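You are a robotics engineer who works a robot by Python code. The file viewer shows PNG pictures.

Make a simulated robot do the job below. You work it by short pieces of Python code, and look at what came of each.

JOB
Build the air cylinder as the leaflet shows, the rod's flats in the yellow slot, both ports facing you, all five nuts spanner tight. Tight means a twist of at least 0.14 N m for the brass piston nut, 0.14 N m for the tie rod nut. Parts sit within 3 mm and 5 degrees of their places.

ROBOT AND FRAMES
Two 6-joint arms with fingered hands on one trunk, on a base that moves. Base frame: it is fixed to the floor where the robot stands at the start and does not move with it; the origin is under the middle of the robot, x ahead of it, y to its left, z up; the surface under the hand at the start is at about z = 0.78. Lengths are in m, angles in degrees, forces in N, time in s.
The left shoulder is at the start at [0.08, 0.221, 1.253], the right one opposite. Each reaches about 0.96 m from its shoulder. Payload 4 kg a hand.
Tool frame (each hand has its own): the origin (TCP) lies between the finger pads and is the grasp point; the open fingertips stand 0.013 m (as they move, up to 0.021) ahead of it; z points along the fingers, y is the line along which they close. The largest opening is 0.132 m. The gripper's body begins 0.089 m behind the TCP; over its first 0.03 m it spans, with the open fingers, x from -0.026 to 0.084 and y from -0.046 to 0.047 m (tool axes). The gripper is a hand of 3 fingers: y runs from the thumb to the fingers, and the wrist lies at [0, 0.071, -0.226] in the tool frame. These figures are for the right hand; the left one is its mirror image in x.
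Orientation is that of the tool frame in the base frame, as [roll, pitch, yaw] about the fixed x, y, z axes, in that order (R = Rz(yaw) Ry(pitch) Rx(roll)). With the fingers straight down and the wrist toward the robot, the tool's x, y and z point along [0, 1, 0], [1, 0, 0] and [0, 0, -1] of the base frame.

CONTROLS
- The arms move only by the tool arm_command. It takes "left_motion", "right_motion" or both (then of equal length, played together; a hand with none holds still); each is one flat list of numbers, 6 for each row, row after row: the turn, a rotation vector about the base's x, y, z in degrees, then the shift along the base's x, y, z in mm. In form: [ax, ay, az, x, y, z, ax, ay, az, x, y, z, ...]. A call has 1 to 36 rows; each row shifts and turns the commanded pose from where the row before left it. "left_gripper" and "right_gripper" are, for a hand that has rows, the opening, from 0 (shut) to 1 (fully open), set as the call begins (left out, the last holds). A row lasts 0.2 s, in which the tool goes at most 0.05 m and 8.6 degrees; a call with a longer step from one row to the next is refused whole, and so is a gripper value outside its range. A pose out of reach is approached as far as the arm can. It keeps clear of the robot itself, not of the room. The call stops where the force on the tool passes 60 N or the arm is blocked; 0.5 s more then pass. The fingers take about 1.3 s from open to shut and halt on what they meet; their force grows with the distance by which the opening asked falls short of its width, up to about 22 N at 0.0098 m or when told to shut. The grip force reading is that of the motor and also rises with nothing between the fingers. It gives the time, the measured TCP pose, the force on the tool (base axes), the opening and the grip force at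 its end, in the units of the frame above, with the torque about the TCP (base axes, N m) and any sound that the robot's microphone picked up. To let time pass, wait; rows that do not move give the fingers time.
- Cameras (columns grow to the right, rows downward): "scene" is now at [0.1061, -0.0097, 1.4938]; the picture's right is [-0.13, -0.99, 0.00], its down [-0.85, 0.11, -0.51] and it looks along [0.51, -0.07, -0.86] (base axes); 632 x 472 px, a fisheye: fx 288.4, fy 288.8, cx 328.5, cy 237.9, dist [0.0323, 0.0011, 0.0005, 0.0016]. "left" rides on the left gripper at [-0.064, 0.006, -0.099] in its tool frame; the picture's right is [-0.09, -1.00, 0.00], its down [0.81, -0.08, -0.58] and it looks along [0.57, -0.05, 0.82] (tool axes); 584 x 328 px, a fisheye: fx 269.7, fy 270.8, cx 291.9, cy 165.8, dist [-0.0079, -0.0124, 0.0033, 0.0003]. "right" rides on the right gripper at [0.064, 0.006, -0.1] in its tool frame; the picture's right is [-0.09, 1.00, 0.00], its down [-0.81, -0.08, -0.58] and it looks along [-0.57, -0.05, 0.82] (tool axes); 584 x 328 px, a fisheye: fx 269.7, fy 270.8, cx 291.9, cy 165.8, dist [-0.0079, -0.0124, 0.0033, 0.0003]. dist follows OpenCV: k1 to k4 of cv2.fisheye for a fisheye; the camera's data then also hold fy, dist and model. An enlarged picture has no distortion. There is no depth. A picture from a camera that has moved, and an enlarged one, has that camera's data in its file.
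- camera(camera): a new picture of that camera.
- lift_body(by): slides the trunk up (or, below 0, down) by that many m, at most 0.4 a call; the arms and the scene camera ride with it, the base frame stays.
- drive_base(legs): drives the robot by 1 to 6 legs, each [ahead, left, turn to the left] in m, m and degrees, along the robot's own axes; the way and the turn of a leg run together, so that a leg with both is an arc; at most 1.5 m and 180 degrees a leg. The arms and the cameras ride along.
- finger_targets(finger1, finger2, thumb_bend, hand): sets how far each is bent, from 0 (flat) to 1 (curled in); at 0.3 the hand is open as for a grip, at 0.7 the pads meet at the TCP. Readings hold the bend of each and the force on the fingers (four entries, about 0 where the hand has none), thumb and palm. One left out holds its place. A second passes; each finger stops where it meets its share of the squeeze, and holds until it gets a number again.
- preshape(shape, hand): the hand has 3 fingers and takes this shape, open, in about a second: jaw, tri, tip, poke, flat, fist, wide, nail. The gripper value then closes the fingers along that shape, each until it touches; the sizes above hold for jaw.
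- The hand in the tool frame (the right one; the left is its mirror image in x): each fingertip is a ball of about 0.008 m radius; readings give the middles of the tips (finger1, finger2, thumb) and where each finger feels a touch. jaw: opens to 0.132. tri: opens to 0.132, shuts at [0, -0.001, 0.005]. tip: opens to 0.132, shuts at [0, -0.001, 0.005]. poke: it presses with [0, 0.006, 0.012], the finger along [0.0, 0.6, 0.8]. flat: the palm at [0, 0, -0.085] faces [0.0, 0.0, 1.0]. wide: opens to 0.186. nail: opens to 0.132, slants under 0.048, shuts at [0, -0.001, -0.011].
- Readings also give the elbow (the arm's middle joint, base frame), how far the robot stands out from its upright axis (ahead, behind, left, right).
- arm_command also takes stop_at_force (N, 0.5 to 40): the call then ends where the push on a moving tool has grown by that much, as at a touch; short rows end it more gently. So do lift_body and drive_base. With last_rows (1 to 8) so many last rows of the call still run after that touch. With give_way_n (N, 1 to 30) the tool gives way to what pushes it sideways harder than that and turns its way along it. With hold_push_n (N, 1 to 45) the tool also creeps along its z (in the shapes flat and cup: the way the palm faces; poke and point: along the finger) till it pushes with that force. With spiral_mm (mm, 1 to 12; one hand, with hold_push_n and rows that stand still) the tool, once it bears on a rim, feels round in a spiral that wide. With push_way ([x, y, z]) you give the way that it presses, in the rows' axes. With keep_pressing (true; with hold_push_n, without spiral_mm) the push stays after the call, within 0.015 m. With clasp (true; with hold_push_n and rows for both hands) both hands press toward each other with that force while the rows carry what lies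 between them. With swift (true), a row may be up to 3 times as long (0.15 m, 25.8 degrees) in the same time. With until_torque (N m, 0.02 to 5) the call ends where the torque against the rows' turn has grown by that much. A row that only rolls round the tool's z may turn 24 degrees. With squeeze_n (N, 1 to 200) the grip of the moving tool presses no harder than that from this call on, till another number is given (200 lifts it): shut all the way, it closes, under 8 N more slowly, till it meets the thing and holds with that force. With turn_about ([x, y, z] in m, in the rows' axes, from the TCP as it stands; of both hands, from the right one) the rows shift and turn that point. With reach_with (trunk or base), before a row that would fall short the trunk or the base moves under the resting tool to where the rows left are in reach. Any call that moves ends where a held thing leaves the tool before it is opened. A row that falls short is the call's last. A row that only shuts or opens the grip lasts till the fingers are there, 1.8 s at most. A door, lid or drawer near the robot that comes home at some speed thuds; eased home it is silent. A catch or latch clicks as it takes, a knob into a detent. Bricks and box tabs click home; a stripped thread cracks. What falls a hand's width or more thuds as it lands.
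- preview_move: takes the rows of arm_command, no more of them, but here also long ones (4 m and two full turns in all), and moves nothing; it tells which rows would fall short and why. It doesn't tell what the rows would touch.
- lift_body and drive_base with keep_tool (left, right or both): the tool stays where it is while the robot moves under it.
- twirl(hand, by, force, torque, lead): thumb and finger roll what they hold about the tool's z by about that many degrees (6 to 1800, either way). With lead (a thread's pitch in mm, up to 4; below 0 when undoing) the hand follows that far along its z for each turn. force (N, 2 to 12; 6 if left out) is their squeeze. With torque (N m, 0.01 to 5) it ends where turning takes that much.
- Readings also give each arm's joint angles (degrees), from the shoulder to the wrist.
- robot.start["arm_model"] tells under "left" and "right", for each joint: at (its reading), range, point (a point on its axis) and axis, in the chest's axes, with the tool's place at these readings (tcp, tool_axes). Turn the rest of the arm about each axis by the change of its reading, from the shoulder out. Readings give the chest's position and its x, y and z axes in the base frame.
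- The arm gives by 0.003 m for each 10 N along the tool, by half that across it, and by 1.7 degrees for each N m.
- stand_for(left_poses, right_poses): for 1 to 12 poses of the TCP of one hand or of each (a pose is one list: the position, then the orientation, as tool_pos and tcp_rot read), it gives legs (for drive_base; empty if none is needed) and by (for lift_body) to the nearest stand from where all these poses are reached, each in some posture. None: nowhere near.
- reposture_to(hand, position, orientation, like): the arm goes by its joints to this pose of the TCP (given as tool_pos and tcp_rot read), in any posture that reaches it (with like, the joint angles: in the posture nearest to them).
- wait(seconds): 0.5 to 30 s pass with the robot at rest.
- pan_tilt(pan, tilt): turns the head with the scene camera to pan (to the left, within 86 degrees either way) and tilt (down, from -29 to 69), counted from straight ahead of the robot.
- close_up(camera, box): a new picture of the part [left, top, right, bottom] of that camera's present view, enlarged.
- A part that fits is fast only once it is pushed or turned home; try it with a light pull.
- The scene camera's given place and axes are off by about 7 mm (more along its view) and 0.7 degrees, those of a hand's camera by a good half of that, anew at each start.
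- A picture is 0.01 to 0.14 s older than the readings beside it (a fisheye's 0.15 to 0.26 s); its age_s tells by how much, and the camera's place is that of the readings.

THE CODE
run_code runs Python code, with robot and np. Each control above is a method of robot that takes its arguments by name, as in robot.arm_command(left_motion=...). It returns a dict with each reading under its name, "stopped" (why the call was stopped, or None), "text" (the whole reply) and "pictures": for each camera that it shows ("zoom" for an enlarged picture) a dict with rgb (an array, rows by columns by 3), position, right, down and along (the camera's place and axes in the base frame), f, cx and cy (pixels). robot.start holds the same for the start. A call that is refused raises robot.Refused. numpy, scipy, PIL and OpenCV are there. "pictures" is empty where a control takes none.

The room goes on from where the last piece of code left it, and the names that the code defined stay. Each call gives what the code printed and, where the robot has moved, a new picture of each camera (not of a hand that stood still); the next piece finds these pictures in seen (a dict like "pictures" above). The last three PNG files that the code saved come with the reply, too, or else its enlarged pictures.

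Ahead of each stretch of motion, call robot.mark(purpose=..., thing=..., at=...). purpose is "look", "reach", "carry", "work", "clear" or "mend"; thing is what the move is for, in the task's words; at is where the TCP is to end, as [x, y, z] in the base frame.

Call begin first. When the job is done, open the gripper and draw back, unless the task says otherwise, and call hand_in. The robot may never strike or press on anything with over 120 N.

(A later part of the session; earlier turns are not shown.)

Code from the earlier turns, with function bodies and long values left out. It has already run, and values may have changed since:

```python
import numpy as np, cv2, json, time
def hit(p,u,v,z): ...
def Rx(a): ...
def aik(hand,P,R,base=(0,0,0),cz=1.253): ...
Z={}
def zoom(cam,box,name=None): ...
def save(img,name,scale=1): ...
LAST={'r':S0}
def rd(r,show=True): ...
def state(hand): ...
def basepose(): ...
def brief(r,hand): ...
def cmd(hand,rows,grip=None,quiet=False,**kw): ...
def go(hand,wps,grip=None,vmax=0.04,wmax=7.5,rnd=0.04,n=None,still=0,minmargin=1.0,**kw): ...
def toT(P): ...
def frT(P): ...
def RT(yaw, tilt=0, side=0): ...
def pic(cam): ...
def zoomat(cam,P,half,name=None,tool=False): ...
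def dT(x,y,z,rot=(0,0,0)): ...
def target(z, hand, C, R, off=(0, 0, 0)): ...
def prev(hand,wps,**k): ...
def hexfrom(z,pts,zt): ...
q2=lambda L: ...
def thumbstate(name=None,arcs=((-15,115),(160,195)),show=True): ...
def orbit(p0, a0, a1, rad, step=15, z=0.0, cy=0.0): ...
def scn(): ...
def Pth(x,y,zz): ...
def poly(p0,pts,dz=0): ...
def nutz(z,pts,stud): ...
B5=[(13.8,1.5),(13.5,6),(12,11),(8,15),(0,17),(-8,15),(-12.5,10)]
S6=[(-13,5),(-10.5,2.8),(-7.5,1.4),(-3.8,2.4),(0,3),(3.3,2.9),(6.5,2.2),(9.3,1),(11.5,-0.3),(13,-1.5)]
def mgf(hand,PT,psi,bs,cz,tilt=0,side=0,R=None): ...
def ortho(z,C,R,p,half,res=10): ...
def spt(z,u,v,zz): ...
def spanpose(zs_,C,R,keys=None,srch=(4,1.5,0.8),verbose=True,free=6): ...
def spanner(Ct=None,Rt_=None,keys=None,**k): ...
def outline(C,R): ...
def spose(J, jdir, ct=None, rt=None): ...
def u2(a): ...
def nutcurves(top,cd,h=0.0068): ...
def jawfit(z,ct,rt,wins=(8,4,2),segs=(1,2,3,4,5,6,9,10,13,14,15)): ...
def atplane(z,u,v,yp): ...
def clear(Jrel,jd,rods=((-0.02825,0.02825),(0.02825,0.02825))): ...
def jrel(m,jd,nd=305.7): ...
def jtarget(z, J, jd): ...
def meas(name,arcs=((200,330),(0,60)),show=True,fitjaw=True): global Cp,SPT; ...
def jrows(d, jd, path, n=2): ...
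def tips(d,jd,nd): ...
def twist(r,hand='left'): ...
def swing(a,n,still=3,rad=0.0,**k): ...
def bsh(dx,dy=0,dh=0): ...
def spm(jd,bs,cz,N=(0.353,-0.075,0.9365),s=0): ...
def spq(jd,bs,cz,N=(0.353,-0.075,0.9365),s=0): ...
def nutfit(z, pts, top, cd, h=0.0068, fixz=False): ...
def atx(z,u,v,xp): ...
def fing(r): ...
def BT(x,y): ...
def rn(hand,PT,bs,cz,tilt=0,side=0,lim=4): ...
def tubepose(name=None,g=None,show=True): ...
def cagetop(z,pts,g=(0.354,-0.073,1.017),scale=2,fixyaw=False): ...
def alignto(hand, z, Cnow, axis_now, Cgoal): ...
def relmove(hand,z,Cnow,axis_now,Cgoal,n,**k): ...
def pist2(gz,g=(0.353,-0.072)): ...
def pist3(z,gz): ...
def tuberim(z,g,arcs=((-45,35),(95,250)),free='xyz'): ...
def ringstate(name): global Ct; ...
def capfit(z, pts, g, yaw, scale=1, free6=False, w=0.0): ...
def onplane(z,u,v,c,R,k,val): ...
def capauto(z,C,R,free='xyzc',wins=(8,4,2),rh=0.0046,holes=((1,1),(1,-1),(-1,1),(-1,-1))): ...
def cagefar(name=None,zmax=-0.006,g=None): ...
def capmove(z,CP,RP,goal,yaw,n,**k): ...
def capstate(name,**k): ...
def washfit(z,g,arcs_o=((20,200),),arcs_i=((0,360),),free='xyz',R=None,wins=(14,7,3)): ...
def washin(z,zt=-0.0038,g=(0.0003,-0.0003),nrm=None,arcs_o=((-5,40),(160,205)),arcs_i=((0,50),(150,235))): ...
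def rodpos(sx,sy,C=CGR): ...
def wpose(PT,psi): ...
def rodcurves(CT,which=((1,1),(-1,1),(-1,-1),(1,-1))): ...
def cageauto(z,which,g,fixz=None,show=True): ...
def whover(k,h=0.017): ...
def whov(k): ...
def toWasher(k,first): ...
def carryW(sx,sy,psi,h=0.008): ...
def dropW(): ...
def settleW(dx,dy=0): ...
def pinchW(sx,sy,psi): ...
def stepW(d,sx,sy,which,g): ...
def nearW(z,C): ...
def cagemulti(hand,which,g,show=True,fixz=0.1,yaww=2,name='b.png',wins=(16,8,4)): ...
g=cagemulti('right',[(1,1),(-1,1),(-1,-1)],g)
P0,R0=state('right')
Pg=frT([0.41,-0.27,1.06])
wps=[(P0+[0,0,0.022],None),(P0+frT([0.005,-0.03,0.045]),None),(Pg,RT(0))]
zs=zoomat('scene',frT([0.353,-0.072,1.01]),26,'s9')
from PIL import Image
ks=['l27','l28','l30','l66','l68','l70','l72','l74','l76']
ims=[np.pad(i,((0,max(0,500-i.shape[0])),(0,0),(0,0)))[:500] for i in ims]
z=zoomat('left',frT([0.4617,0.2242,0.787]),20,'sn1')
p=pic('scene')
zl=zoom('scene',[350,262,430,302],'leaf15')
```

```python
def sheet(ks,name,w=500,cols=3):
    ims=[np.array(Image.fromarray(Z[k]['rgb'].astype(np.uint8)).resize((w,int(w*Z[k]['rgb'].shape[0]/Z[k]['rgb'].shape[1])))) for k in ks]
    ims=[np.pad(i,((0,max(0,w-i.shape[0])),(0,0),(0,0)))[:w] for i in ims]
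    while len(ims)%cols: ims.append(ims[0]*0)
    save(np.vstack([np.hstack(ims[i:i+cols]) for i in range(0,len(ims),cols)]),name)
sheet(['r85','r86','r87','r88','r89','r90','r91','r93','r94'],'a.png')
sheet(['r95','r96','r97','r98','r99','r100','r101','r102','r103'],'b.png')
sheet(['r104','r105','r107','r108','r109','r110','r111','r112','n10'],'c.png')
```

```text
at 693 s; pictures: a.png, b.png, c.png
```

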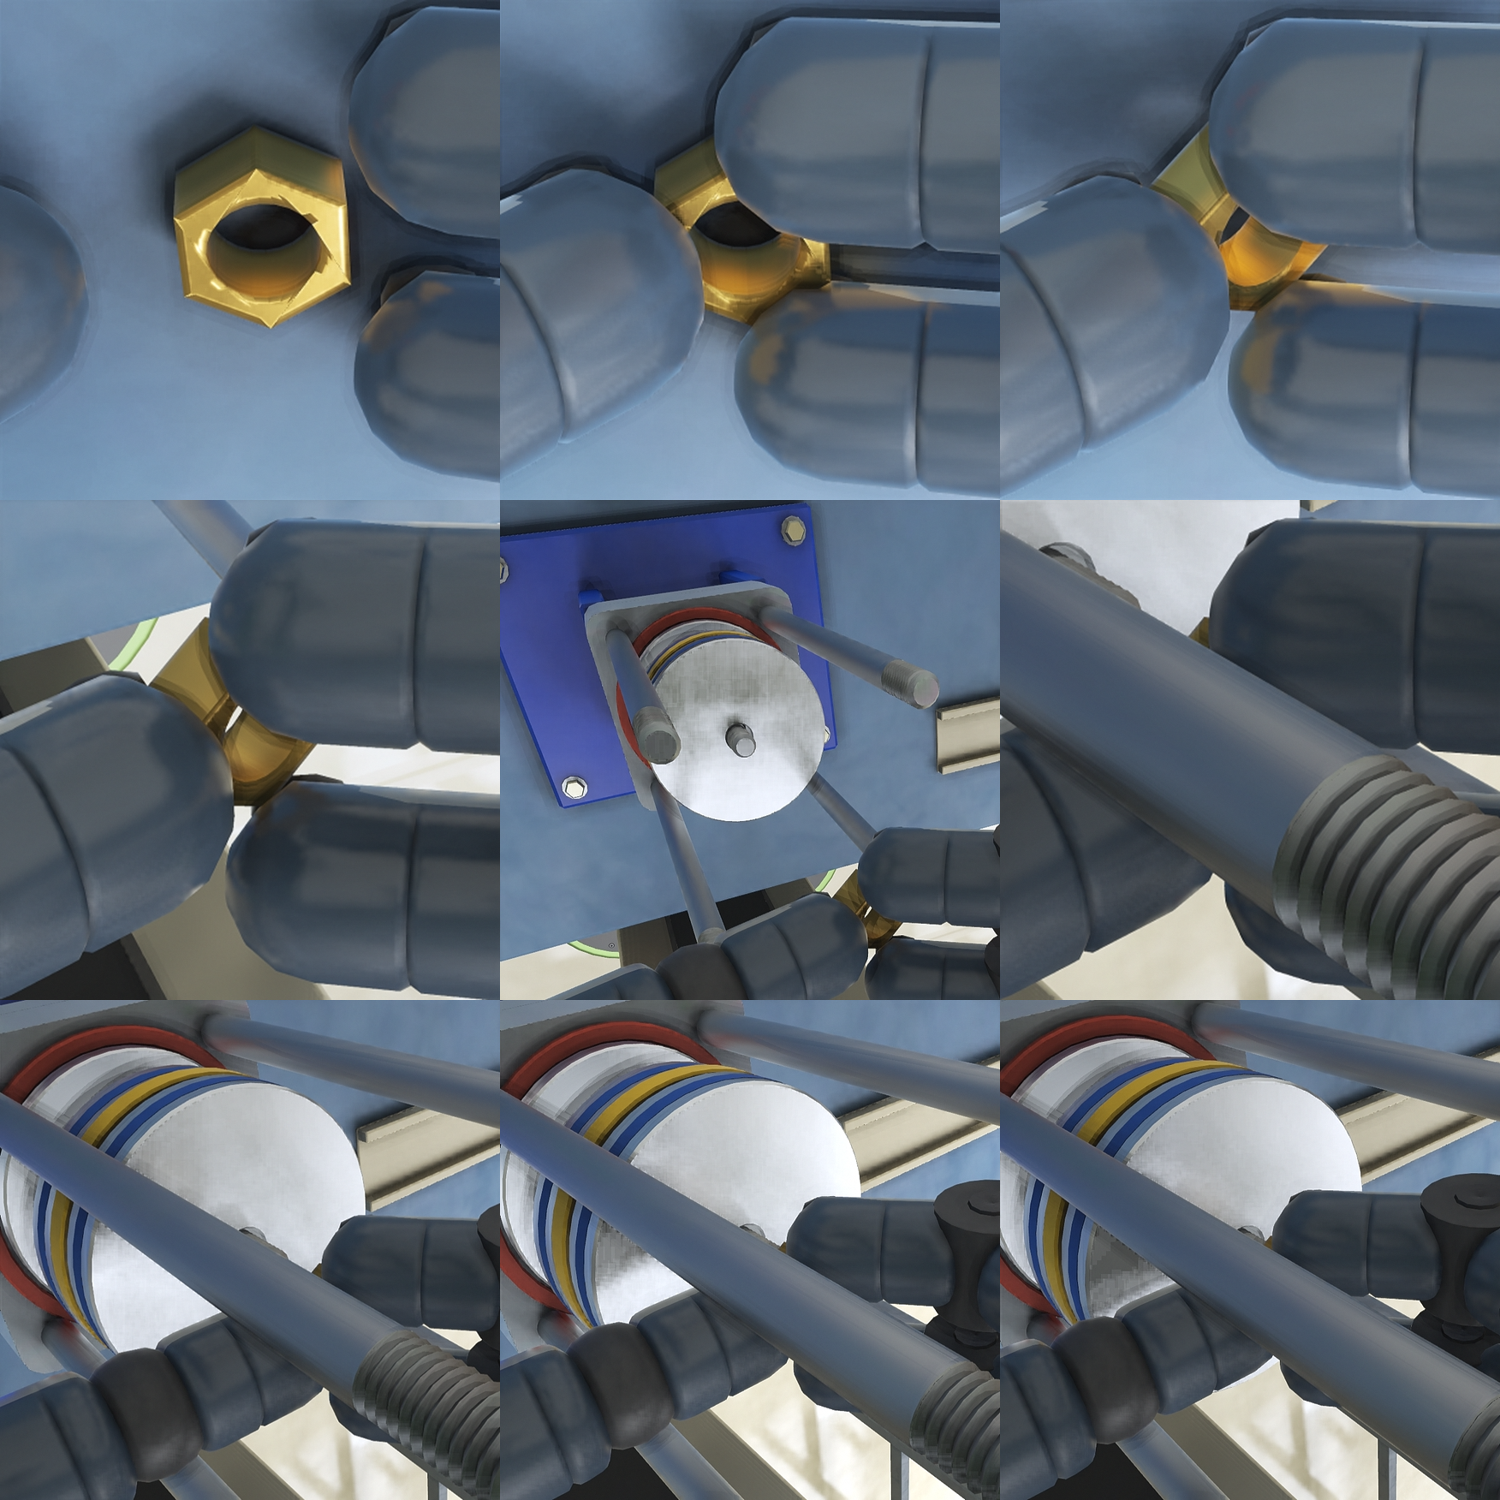

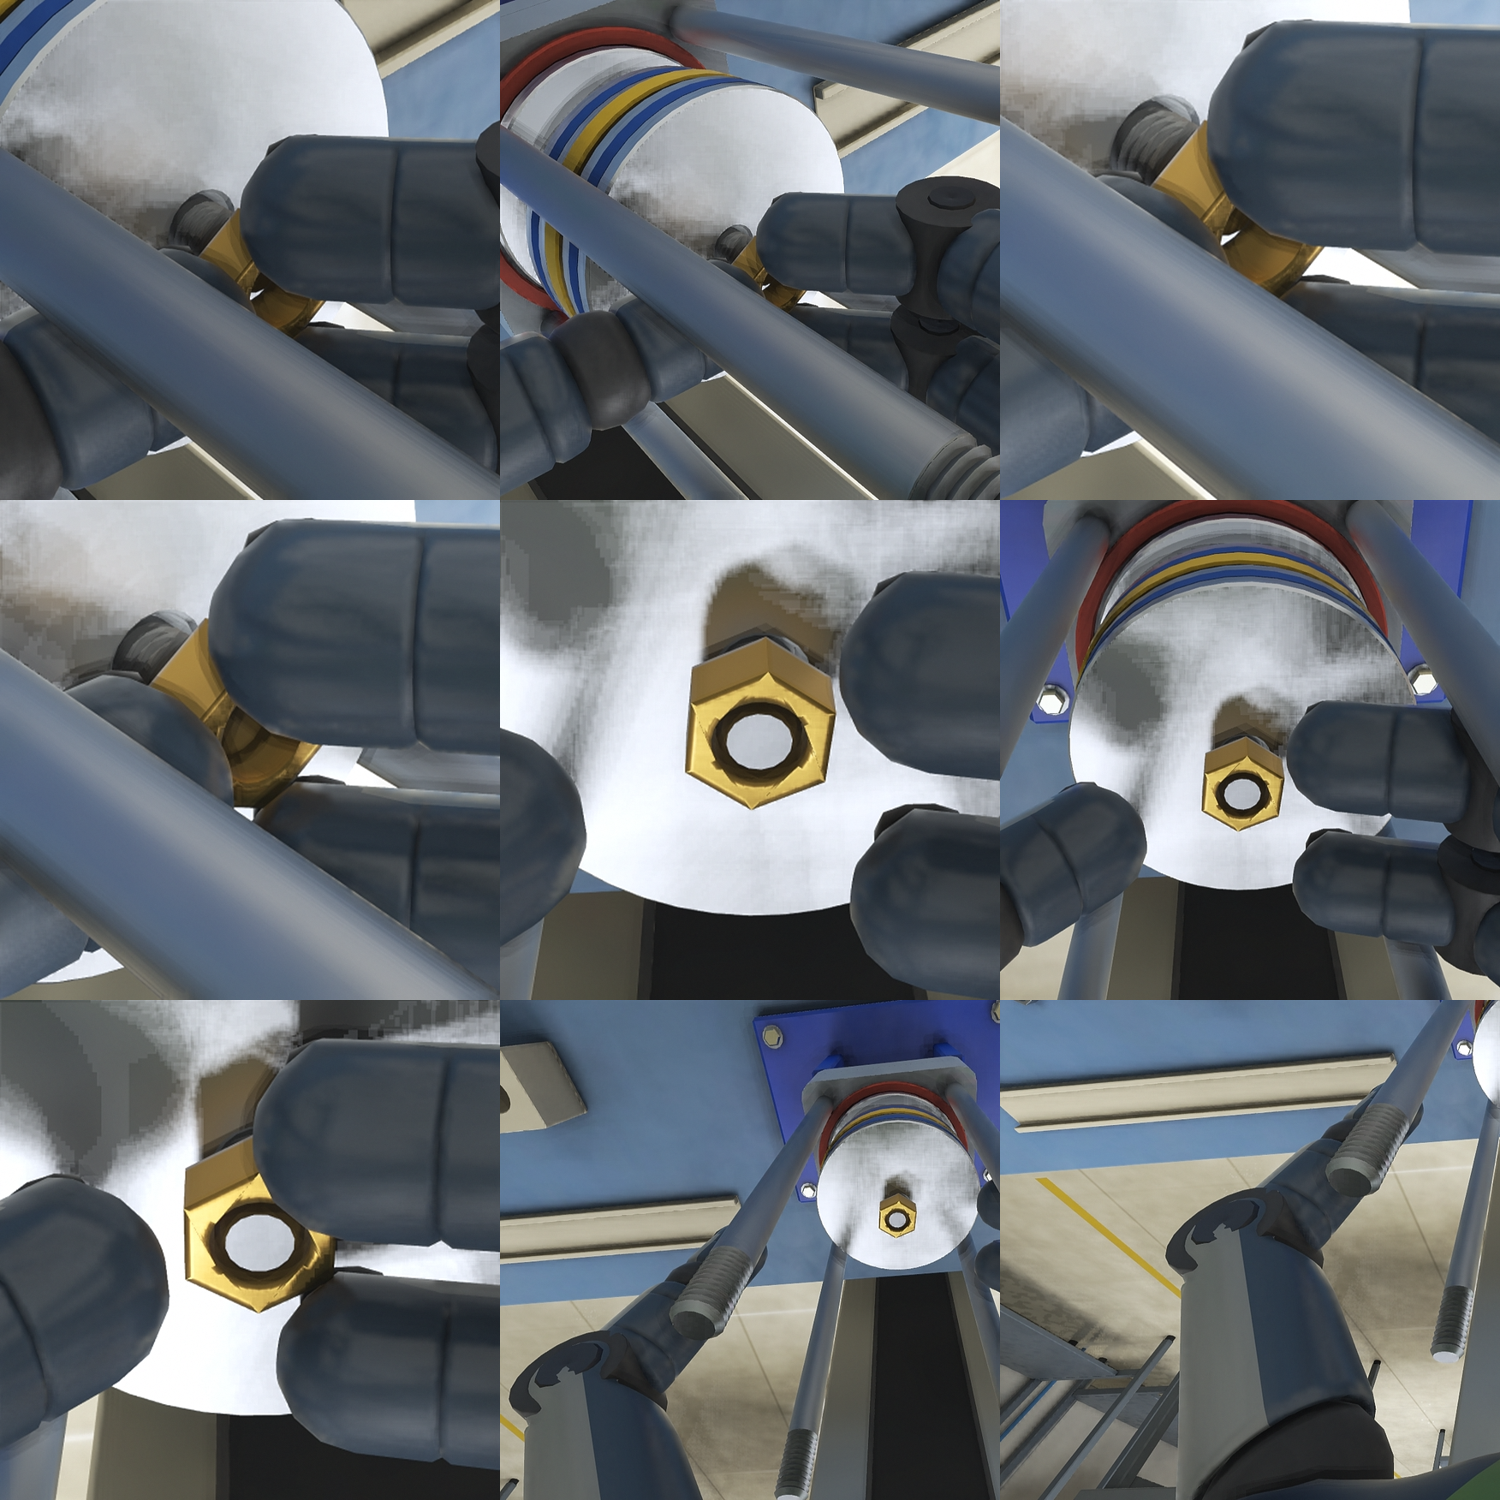

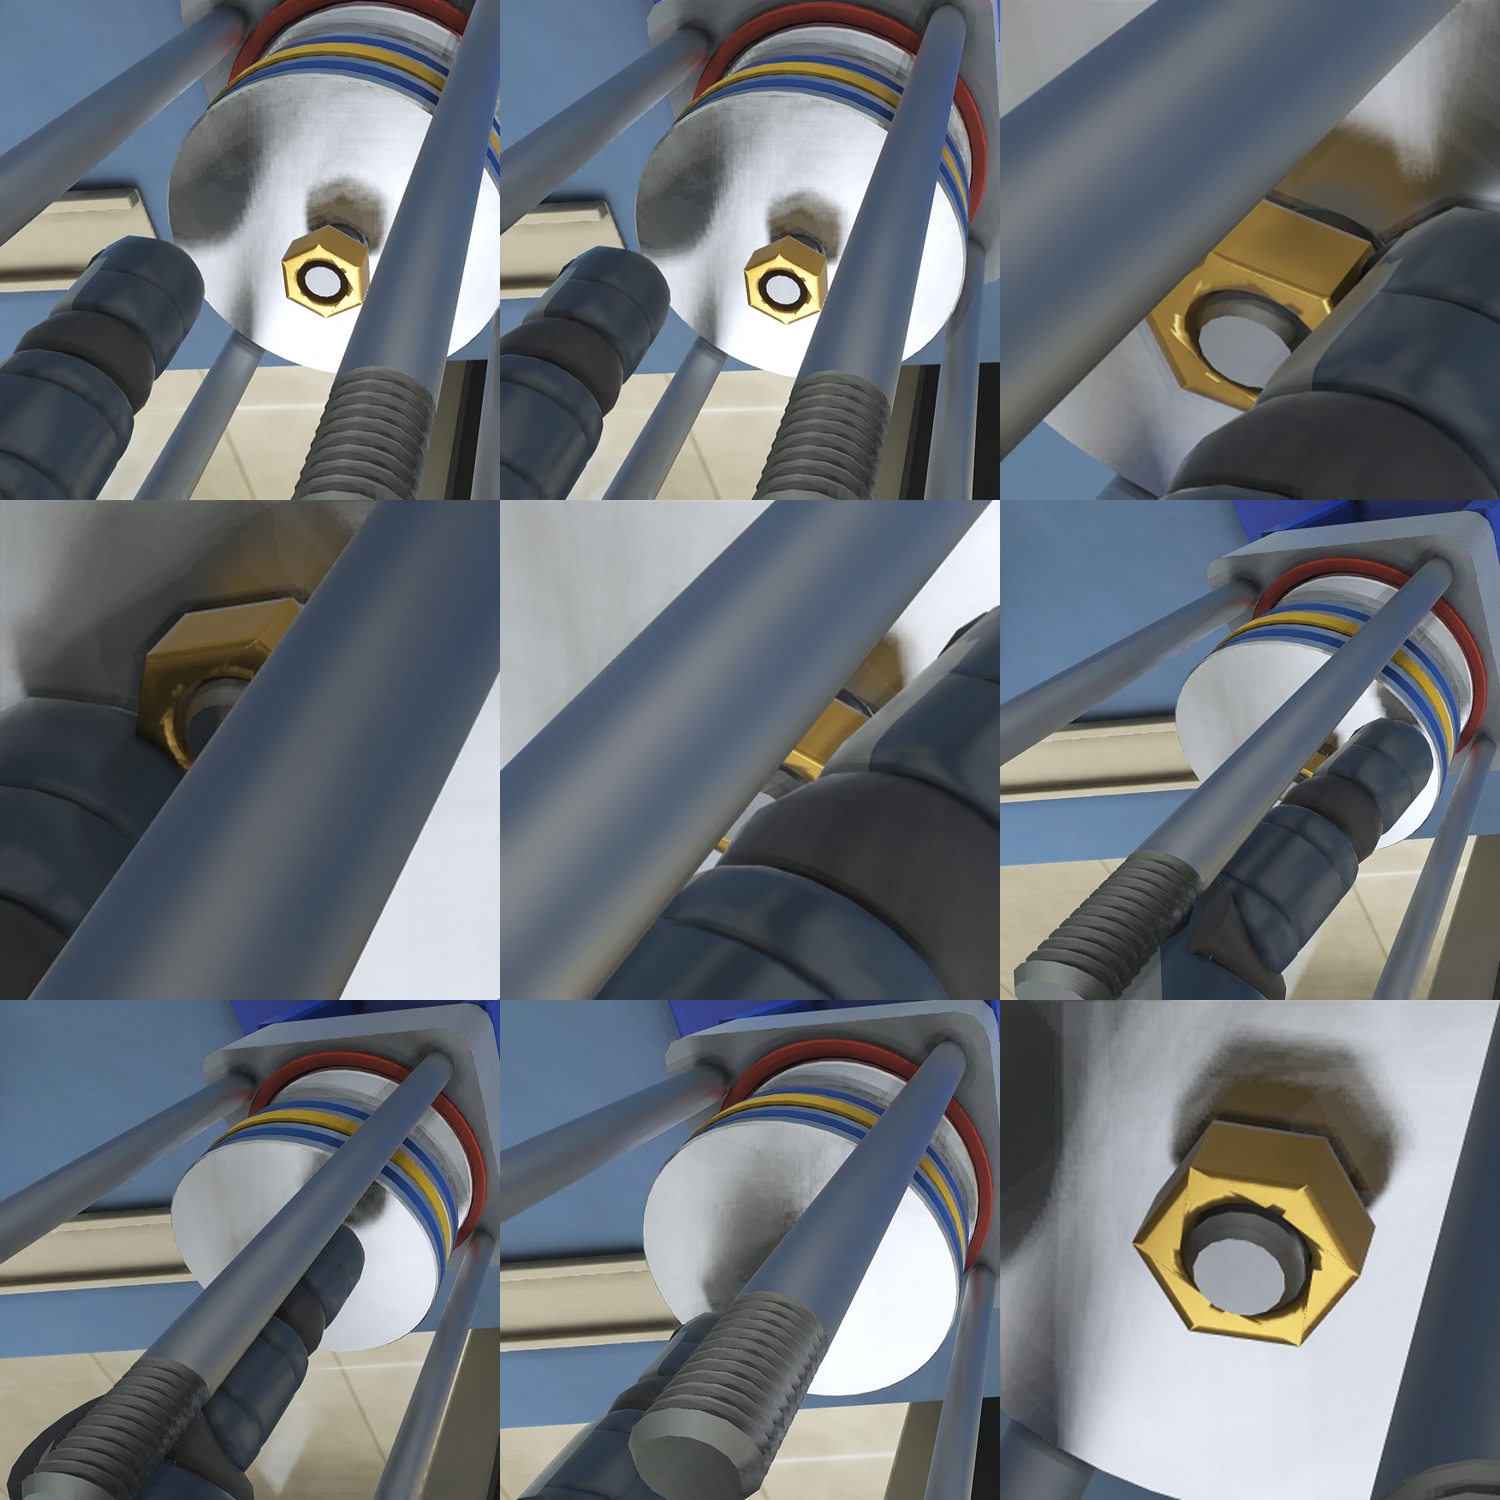

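```python
bs,cz=basepose(); print(bs,cz)
def RL(psi,lean=38): return RT(psi)@Rx(-lean)
for nm,(sx,sy) in dict(NL=(-1,1),FL=(1,1),FR=(1,-1),NR=(-1,-1)).items():
    print(nm)
    for psi in range(-60,300,15):
        R=RL(psi); o=aik('left',frT(rodpos(sx,sy)+[0,0,0.005]),R,bs,cz)
        o=[(np.round(q[[0,1,3,4,5,6]]).astype(int).tolist(),int(m)) for q,m in o if m>0]
        if o: print('  psi',psi,'thumb',(psi+90)%360,o)
```

```text
(np.float64(0.05602965718778689), -0.0852, np.float64(-7.359527997336024)) 1.5679
NL
  psi -60 thumb 30 [([-30, -13, 118, -2, -104, -120], 11)]
  psi -45 thumb 45 [([-29, -17, 121, -2, -103, -107], 11)]
  psi -30 thumb 60 [([-28, -20, 123, -2, -103, -93], 11)]
  psi -15 thumb 75 [([-28, -24, 126, -2, -103, -77], 12)]
  psi 0 thumb 90 [([-30, -27, 128, -2, -102, -60], 13)]
  psi 15 thumb 105 [([-34, -30, 129, -1, -101, -41], 13)]
  psi 30 thumb 120 [([-40, -32, 130, -1, -101, -20], 14)]
  psi 45 thumb 135 [([-47, -32, 131, 0, -101, 2], 14)]
  psi 60 thumb 150 [([-54, -31, 130, 1, -101, 24], 14)]
  psi 75 thumb 165 [([-59, -29, 129, 1, -101, 45], 13)]
  psi 90 thumb 180 [([-63, -26, 127, 2, -102, 63], 12)]
  psi 105 thumb 195 [([-65, -23, 125, 2, -103, 80], 12)]
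  psi 120 thumb 210 [([-65, -19, 123, 2, -103, 95], 11)]
  psi 135 thumb 225 [([-64, -16, 120, 2, -104, 109], 11)]
  psi 150 thumb 240 [([-62, -13, 118, 2, -104, 123], 11)]
  psi 165 thumb 255 [([-60, -10, 115, 1, -104, 135], 11)]
  psi 180 thumb 270 [([-57, -8, 113, 1, -103, 147], 11)]
  psi 195 thumb 285 [([-53, -7, 112, 1, -103, 158], 11)]
  psi 210 thumb 300 [([-50, -6, 111, 0, -103, 170], 2)]
  psi 240 thumb 330 [([-43, -6, 111, 0, -103, -168], 4)]
  psi 255 thumb 345 [([-39, -7, 112, -1, -103, -156], 11)]
  psi 270 thumb 0 [([-36, -8, 114, -1, -103, -145], 11)]
  psi 285 thumb 15 [([-33, -11, 116, -2, -104, -133], 11)]
FL
  psi -60 thumb 30 [([-26, -6, 111, -2, -104, -125], 10)]
  psi -45 thumb 45 [([-24, -9, 114, -2, -104, -112], 10)]
  psi -30 thumb 60 [([-23, -12, 117, -2, -105, -98], 10)]
  psi -15 thumb 75 [([-23, -15, 120, -2, -105, -83], 10)]
  psi 0 thumb 90 [([-24, -19, 122, -2, -104, -66], 10)]
  psi 15 thumb 105 [([-27, -22, 124, -2, -104, -49], 10)]
  psi 30 thumb 120 [([-31, -24, 126, -1, -104, -29], 11)]
  psi 45 thumb 135 [([-36, -25, 127, 0, -104, -9], 11)]
  psi 60 thumb 150 [([-42, -25, 127, 0, -104, 12], 11)]
  psi 75 thumb 165 [([-47, -23, 126, 1, -104, 32], 11)]
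  psi 90 thumb 180 [([-51, -21, 124, 2, -104, 51], 10)]
  psi 105 thumb 195 [([-54, -18, 122, 2, -104, 69], 10)]
  psi 120 thumb 210 [([-55, -15, 119, 2, -105, 85], 10)]
  psi 135 thumb 225 [([-55, -11, 116, 2, -105, 100], 10)]
  psi 150 thumb 240 [([-53, -8, 113, 2, -104, 114], 10)]
  psi 165 thumb 255 [([-52, -5, 110, 2, -104, 127], 11)]
  psi 180 thumb 270 [([-49, -3, 108, 1, -104, 139], 11)]
  psi 195 thumb 285 [([-46, -1, 106, 1, -103, 151], 11)]
  psi 210 thumb 300 [([-43, 0, 105, 1, -103, 163], 8)]
  psi 255 thumb 345 [([-34, 0, 105, -1, -103, -162], 10)]
  psi 270 thumb 0 [([-31, -1, 106, -1, -103, -150], 11)]
  psi 285 thumb 15 [([-28, -3, 108, -1, -104, -138], 11)]
FR
  psi -60 thumb 30 [([-34, -2, 107, -2, -104, -117], 10)]
  psi -45 thumb 45 [([-32, -5, 110, -2, -105, -103], 10)]
  psi -30 thumb 60 [([-32, -8, 113, -2, -105, -89], 9)]
  psi -15 thumb 75 [([-33, -11, 116, -2, -106, -73], 9)]
  psi 0 thumb 90 [([-35, -14, 119, -2, -106, -56], 9)]
  psi 15 thumb 105 [([-38, -17, 121, -1, -106, -38], 9)]
  psi 30 thumb 120 [([-42, -18, 122, -1, -106, -18], 9)]
  psi 45 thumb 135 [([-47, -19, 122, 0, -106, 2], 9)]
  psi 60 thumb 150 [([-51, -18, 122, 1, -106, 21], 9)]
  psi 75 thumb 165 [([-55, -16, 120, 1, -106, 41], 9)]
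  psi 90 thumb 180 [([-58, -14, 118, 2, -106, 59], 9)]
  psi 105 thumb 195 [([-60, -11, 116, 2, -105, 75], 9)]
  psi 120 thumb 210 [([-60, -7, 113, 2, -105, 91], 9)]
  psi 135 thumb 225 [([-60, -4, 109, 2, -105, 105], 10)]
  psi 150 thumb 240 [([-59, -1, 106, 2, -104, 119], 10)]
  psi 165 thumb 255 [([-57, 2, 103, 2, -103, 132], 11)]
  psi 180 thumb 270 [([-54, 4, 101, 1, -103, 145], 12)]
  psi 195 thumb 285 [([-52, 5, 99, 1, -102, 157], 12)]
  psi 210 thumb 300 [([-49, 6, 97, 0, -102, 169], 3)]
  psi 240 thumb 330 [([-43, 6, 98, 0, -102, -167], 4)]
  psi 255 thumb 345 [([-40, 5, 99, -1, -102, -155], 12)]
  psi 270 thumb 0 [([-38, 3, 101, -1, -103, -143], 12)]
  psi 285 thumb 15 [([-35, 1, 103, -2, -103, -130], 11)]
NR
  psi -60 thumb 30 [([-39, -8, 114, -2, -104, -112], 10)]
  psi -45 thumb 45 [([-38, -12, 117, -2, -105, -98], 10)]
  psi -30 thumb 60 [([-38, -15, 119, -2, -105, -82], 10)]
  psi -15 thumb 75 [([-39, -18, 122, -2, -104, -66], 10)]
  psi 0 thumb 90 [([-42, -21, 124, -2, -104, -48], 10)]
  psi 15 thumb 105 [([-46, -24, 126, -1, -104, -29], 11)]
  psi 30 thumb 120 [([-52, -25, 126, 0, -104, -9], 11)]
  psi 45 thumb 135 [([-57, -25, 126, 0, -104, 12], 11)]
  psi 60 thumb 150 [([-62, -23, 126, 1, -104, 32], 11)]
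  psi 75 thumb 165 [([-66, -21, 124, 2, -104, 52], 10)]
  psi 90 thumb 180 [([-69, -18, 122, 2, -105, 69], 10)]
  psi 105 thumb 195 [([-70, -15, 119, 2, -105, 85], 10)]
  psi 120 thumb 210 [([-70, -11, 116, 2, -105, 100], 10)]
  psi 135 thumb 225 [([-69, -8, 113, 2, -104, 114], 10)]
  psi 150 thumb 240 [([-67, -5, 110, 2, -104, 127], 11)]
  psi 165 thumb 255 [([-64, -3, 108, 1, -104, 140], 11)]
  psi 180 thumb 270 [([-62, -1, 106, 1, -103, 152], 11)]
  psi 195 thumb 285 [([-58, 0, 104, 1, -103, 163], 8)]
  psi 240 thumb 330 [([-49, 0, 105, -1, -103, -161], 10)]
  psi 255 thumb 345 [([-46, -1, 106, -1, -103, -150], 11)]
  psi 270 thumb 0 [([-43, -3, 108, -1, -104, -137], 11)]
  psi 285 thumb 15 [([-41, -6, 111, -2, -104, -125], 10)]
at 693 s; pictures: none, as the robot has not moved
```

```python
print(S6,B5)
z=Z['sn1']
c1,a1=hexfrom(z,[(295,209),(388,255),(388,351),(305,400),(214,359),(209,263)],0.7872)
print(z['tool'][0],state('left')[0])
for nm,g_ in dict(n2=(0.3727,0.307),n4=(0.505,0.38),n3=(0.543,0.434)).items():
    try:
        zz=zoomat('left',frT([*g_,0.787]),14,'sn_'+nm)
    except Exception as e: print(nm,e)
for nm,g_ in dict(n2=(0.3727,0.307),n4=(0.505,0.38),n3=(0.543,0.434)).items():
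    print(nm,rn('left',[*g_,0.779],bs,cz),rn('left',[*g_,0.779],bs,1.52))
sheet([k for k in ('sn_n2','sn_n4','sn_n3') if k in Z],'a.png',584)
```

```text
[(-13, 5), (-10.5, 2.8), (-7.5, 1.4), (-3.8, 2.4), (0, 3), (3.3, 2.9), (6.5, 2.2), (9.3, 1), (11.5, -0.3), (13, -1.5)] [(13.8, 1.5), (13.5, 6), (12, 11), (8, 15), (0, 17), (-8, 15), (-12.5, 10)]
nut [0.4609 0.2235 0.7872] R 0.00756 corner dir 8.1
[0.4852 0.1624 0.841 ] [0.4864 0.1635 0.8401]
n2 [(0, 300), (310, 355)] [(0, 110), (145, 300), (315, 355)]
n4 [(0, 45), (205, 295), (310, 355)] [(0, 295), (310, 355)]
n3 [(260, 300), (310, 355)] [(0, 40), (215, 300), (315, 355)]
at 693 s; pictures: a.png
```

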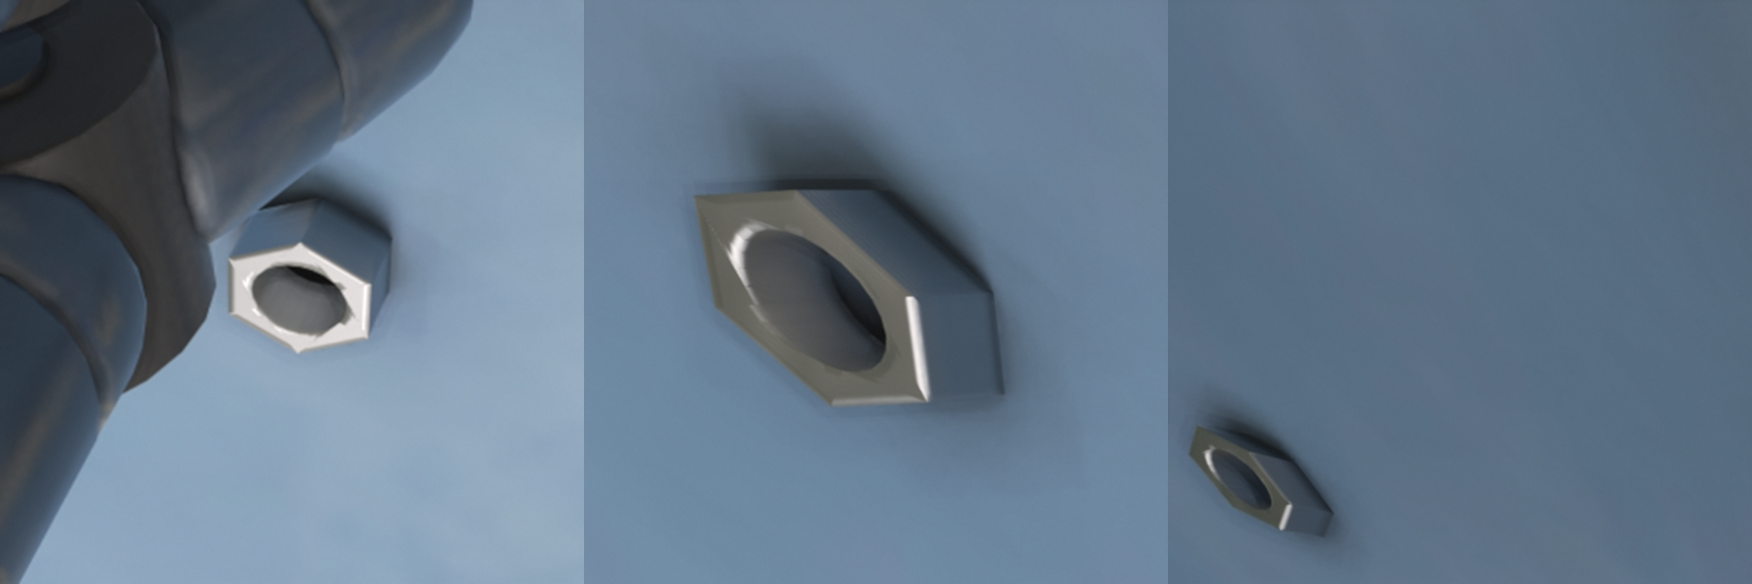

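```python
c2,a2=hexfrom(Z['sn_n2'],[(301,243),(371,284),(367,338),(298,352),(229,313),(230,259)],0.7872)
c4,a4=hexfrom(Z['sn_n4'],[(u-584,v) for u,v in [(695,196),(795,191),(914,298),(929,401),(832,405),(716,306)]],0.7872)
NOFF=np.array([0.0,0.003,0.0])
R1=RT(180+a1)
robot.mark(purpose='reach',thing='tie rod nut',at=[float(c1[0]),float(c1[1]),0.778])
r=rd(robot.preshape(shape='nail',hand='left'),False); brief(r,'left')
Pg=target(Z['sn1'],'left',c1,R1,NOFF+[0,0,0.004]); print(toT(Pg))
r=go('left',[(Pg+[0,0,0.03],R1),(Pg,R1)],grip=0.15,vmax=0.01,rnd=0.005)
z=zoomat('left',[0,0.003,0.004],35,'sn2',tool=True); save(z['rgb'],'a.png',2)
```

```text
nut [0.3716 0.3068 0.7872] R 0.00744 corner dir -9.6
nut [0.5052 0.3863 0.7872] R 0.00753 corner dir -21.9
t 694.2 stopped: None | left pos [0.4865, 0.1635, 0.8401] rot [179.9, -0.2, 172.5] F [-0.2, 0.1, -0.1] M [0.01, -0.01, 0.0] open 0.1321 grip 0.2 ff [0.0, 0.0, 0.0, 0.1, 0.0, 0.0] q [25.7, -1.6, 0.0, 76.3, 35.4, -93.9, 60.7]
   > stops so far: 1
[0.4624 0.2218 0.7903]
t 696.2 stopped: None | left pos [0.4872, 0.1603, 0.79] rot [-179.9, 0.1, -179.4] F [-1.5, -0.2, 0.3] M [0.04, -0.01, 0.01] open 0.0216 grip 0.0 ff [0.0, 0.0, 0.0, 0.0, 0.1, 0.0] q [25.8, 0.7, 0.0, 64.6, 38.3, -81.8, 60.7]
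   > left joints allow a turn about the tool's z of: [250.0, -80.0]
   > stops so far: 1
at 696 s; pictures: scene, left, a.png
```

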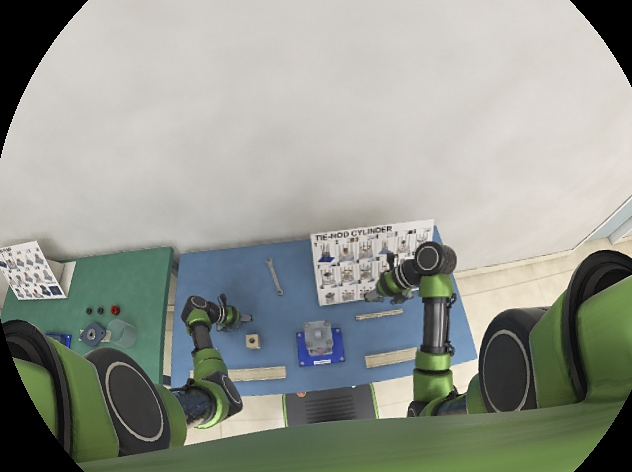

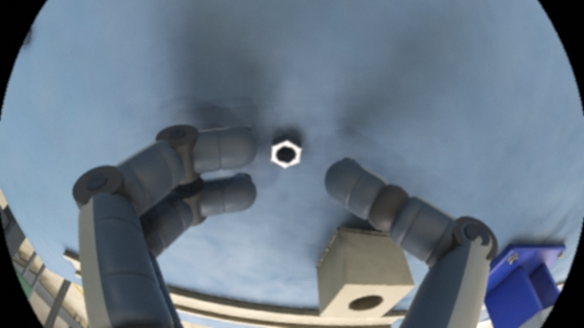

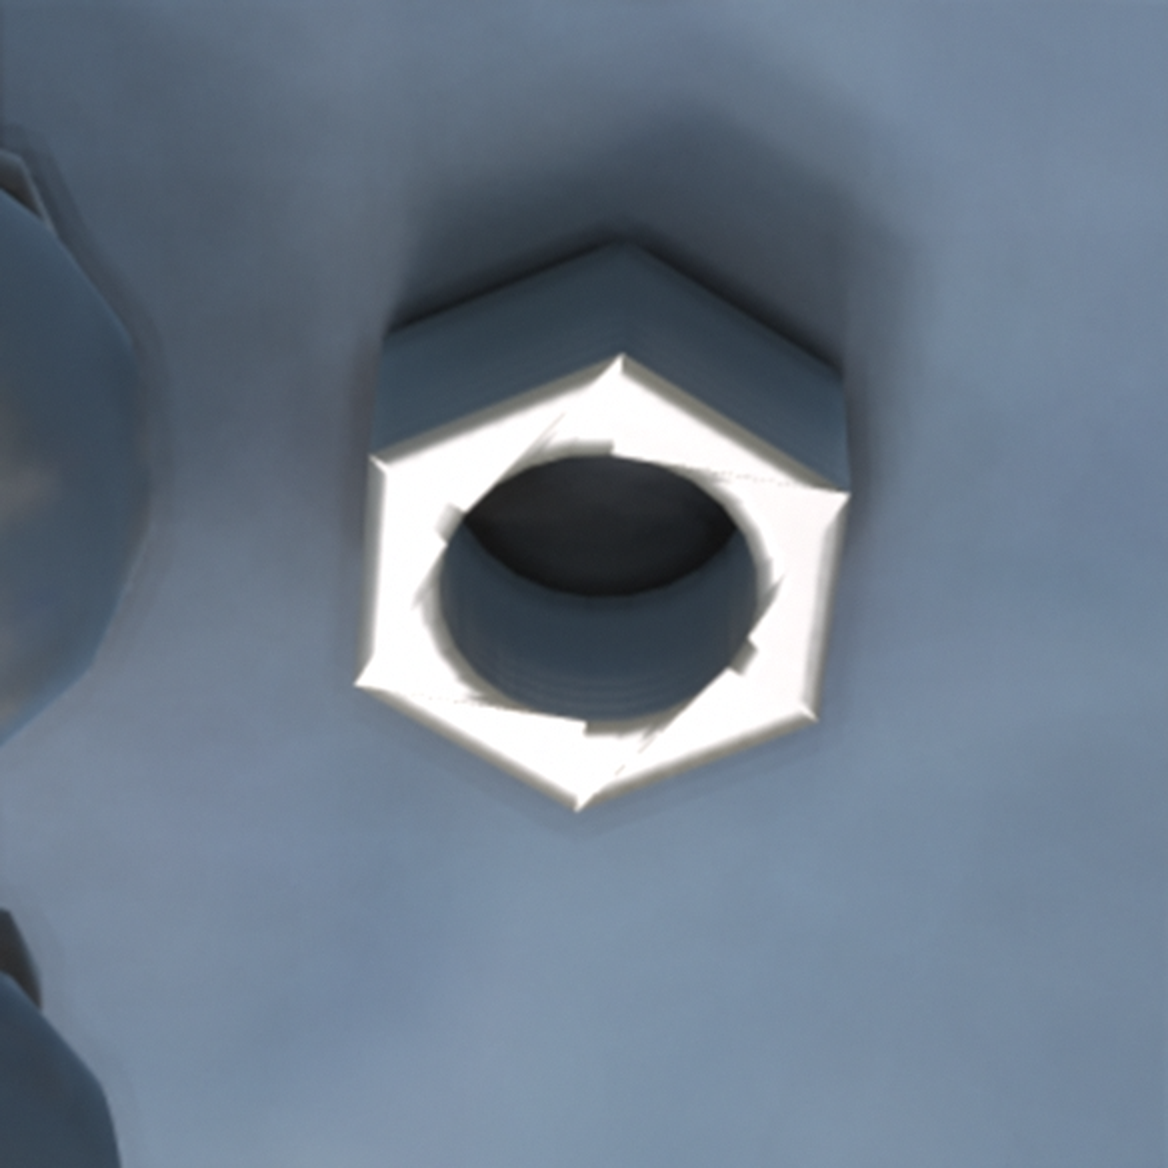

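```python
def nutflat(z,pts,scale=2):
    pts=[((u+0.5)/scale-0.5,(v+0.5)/scale-0.5) for u,v in pts]; best=None
    z0=z['position'][2]
    for zt in np.arange(z0-0.25,z0-0.05,0.0001):
        Q=np.array([hit(z,u,v,zt) for u,v in pts]); c=Q.mean(0); Rr=np.linalg.norm(Q-c,axis=1).mean()
        if best is None or abs(Rr-0.00753)<best[0]: best=(abs(Rr-0.00753),zt)
    c,a=hexfrom(z,pts,best[1]); P,R=z['tool']; print('in tool',(R.T@(c-P)*1000).round(2)); return c,a,R.T@(c-P)
c,a,ct=nutflat(z,[(622,353),(851,493),(818,720),(579,811),(354,684),(368,457)])
print(LAST['r']['left_fingertips'])
```

```text
nut [0.46   0.2238 0.7879] R 0.00753 corner dir 8.1
in tool [-0.63  2.73  3.01]
[[-0.0116, 0.0191, -0.0113], [0.0125, 0.0189, -0.0102], [-0.0001, -0.019, -0.0121]]
at 696 s; pictures: none, as the robot has not moved
```

```python
def settleN(ct,psi):
    R=RT(psi); d=toT(R@np.array([ct[0],ct[1]-0.003,0]))*1000; h=(ct[2]*1000+6.8+1.8)-2.0
    n=int(np.ceil(h/3.5))
    rows=dT(d[0],d[1],-h/n)+dT(0,0,-h/n)*(n-1)+dT(0,0,0)*3
    return cmd('left',rows,hold_push_n=3)
r=settleN(ct,188.1)
z=zoomat('left',[0,0.003,-0.006],35,'sn3',tool=True); save(z['rgb'],'a.png',2)
```

```text
t 697.6 stopped: None | left pos [0.4891, 0.1591, 0.7776] rot [-179.8, 0.1, -179.4] F [-1.2, -1.1, 4.9] M [-0.08, -0.02, 0.02] open 0.02 grip 0.1 ff [0.1, 0.0, 0.1, 0.1, 4.2, 0.0] q [25.7, 2.3, 0.0, 60.2, 38.8, -79.6, 59.0]
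   > left_mean force: [-0.44, -1.02, 3.25]
   > left_touch: [-, -, [0.0017, -0.0174, -0.002]]
   > right_mean force: [-0.15, 0.0, -0.12]
   > left joints allow a turn about the tool's z of: [250.0, -80.0]
   > stops so far: 1
at 698 s; pictures: scene, left, a.png
```

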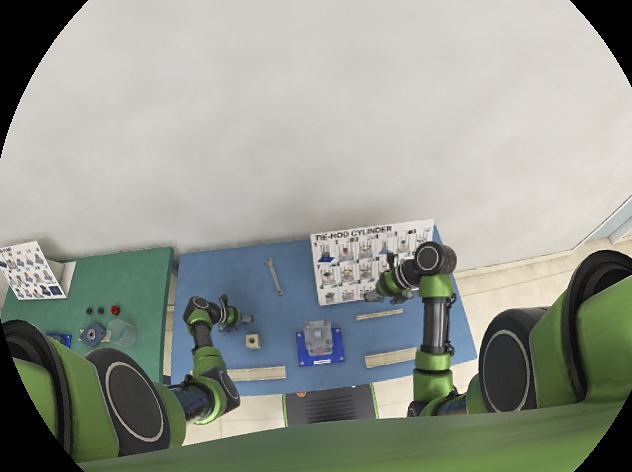

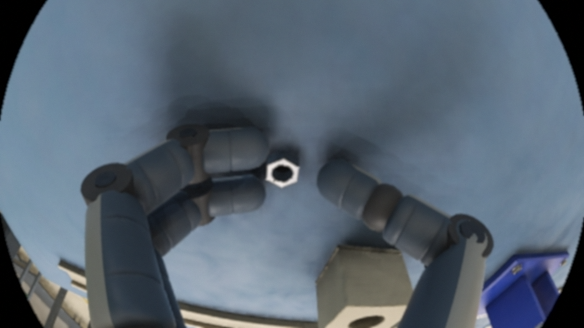

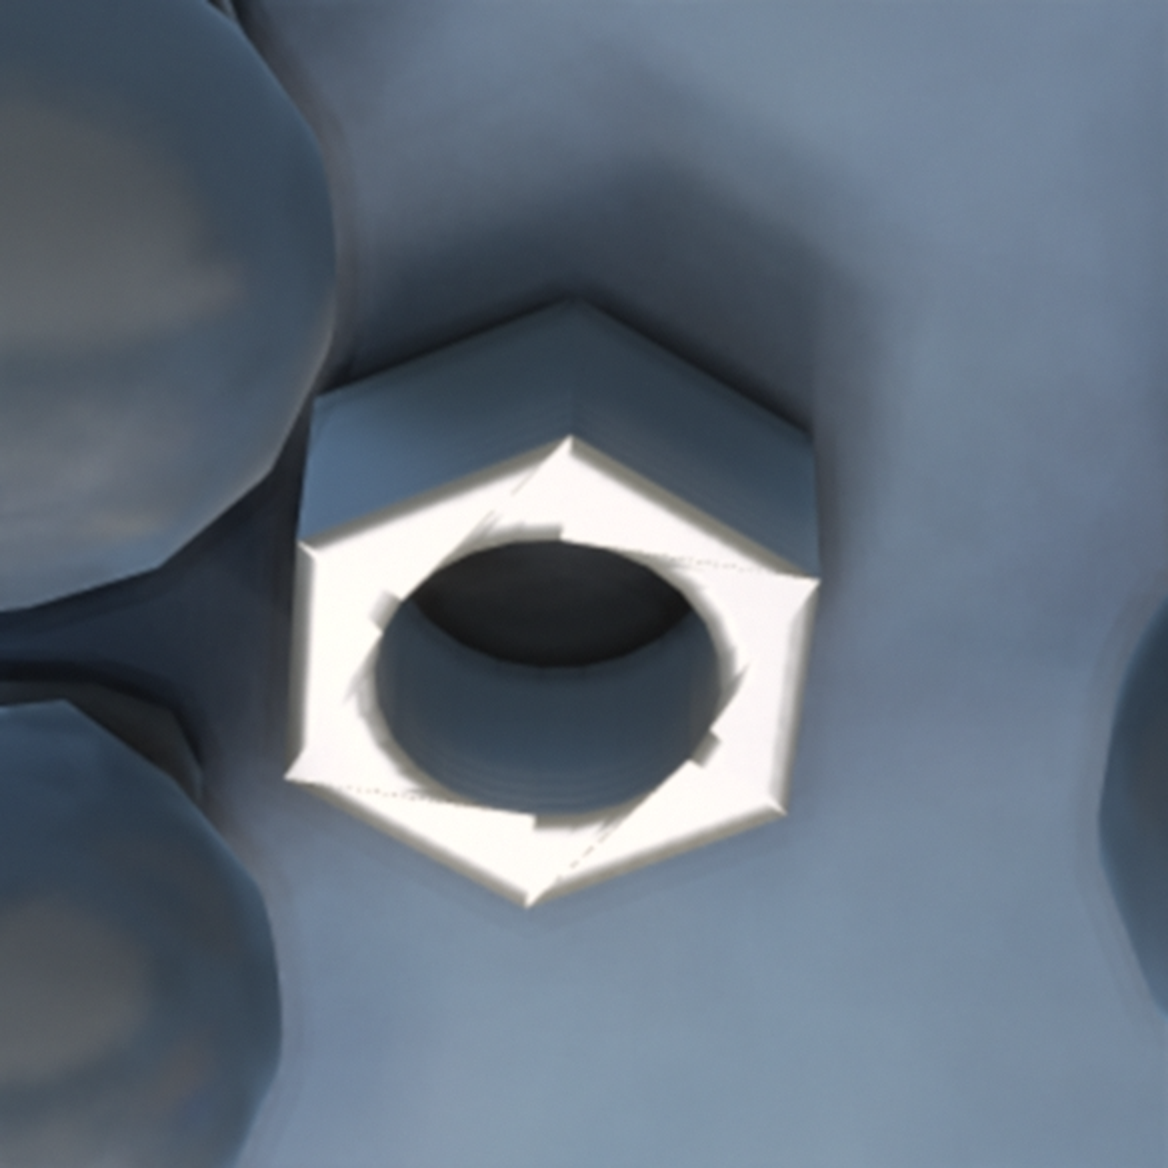

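```python
c,a,ct=nutflat(z,[(570,434),(821,579),(786,814),(527,908),(284,777),(298,540)])
r=cmd('left',dT(0,0,0)*6,grip=0,squeeze_n=5,hold_push_n=3)
z=zoomat('left',[0,0.003,-0.006],35,'sn4',tool=True); save(z['rgb'],'b.png',1)
robot.mark(purpose='carry',thing='tie rod nut',at=[float(x) for x in frT(rodpos(-1,-1))])
r=cmd('left',dT(0,0,2)+dT(0,0,3)+dT(0,0,5)+dT(0,0,8))
z=zoomat('left',[0,0.003,-0.006],35,'sn5',tool=True); save(z['rgb'],'a.png',2); print(r['left_fingertips'])
```

```text
nut [0.4617 0.223  0.7889] R 0.00753 corner dir 7.9
in tool [ 0.71  3.87 -9.36]
t 699.8 stopped: None | left pos [0.4887, 0.1582, 0.7776] rot [180.0, 0.1, -179.4] F [0.5, -0.3, 1.8] M [0.02, 0.0, -0.02] open 0.0026 grip 5.3 ff [4.3, 4.3, 0.0, 0.0, 5.0, 0.1] q [25.6, 2.1, 0.0, 60.4, 38.6, -79.5, 59.2]
   > left_mean force: [-0.12, -0.06, 2.8]
   > left_touch: [[-0.0072, 0.0027, -0.0049], [0.0076, 0.0043, -0.0052], [-0.0001, -0.0049, -0.0092]]
   > right_mean force: [0.09, -0.09, -0.15]
   > left joints allow a turn about the tool's z of: [250.0, -80.0]
   > stops so far: 1
t 701.1 stopped: None | left pos [0.4883, 0.1597, 0.7951] rot [-179.9, 0.1, -179.4] F [0.2, -0.7, 0.7] M [0.01, 0.0, 0.0] open 0.0014 grip 5.3 ff [3.6, 3.6, 0.0, 0.1, 3.7, 0.0] q [25.7, 0.3, 0.0, 65.9, 38.2, -82.5, 61.4]
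   > left_touch: [[-0.0069, 0.0034, -0.0036], [0.0074, 0.0026, -0.0047], [-0.0002, -0.0032, -0.0093]]
   > left joints allow a turn about the tool's z of: [250.0, -80.0]
   > stops so far: 1
[[-0.0114, 0.0085, -0.0116], [0.0121, 0.0078, -0.0107], [-0.0006, -0.0088, -0.0143]]
at 701 s; pictures: scene, left, b.png, a.png
```

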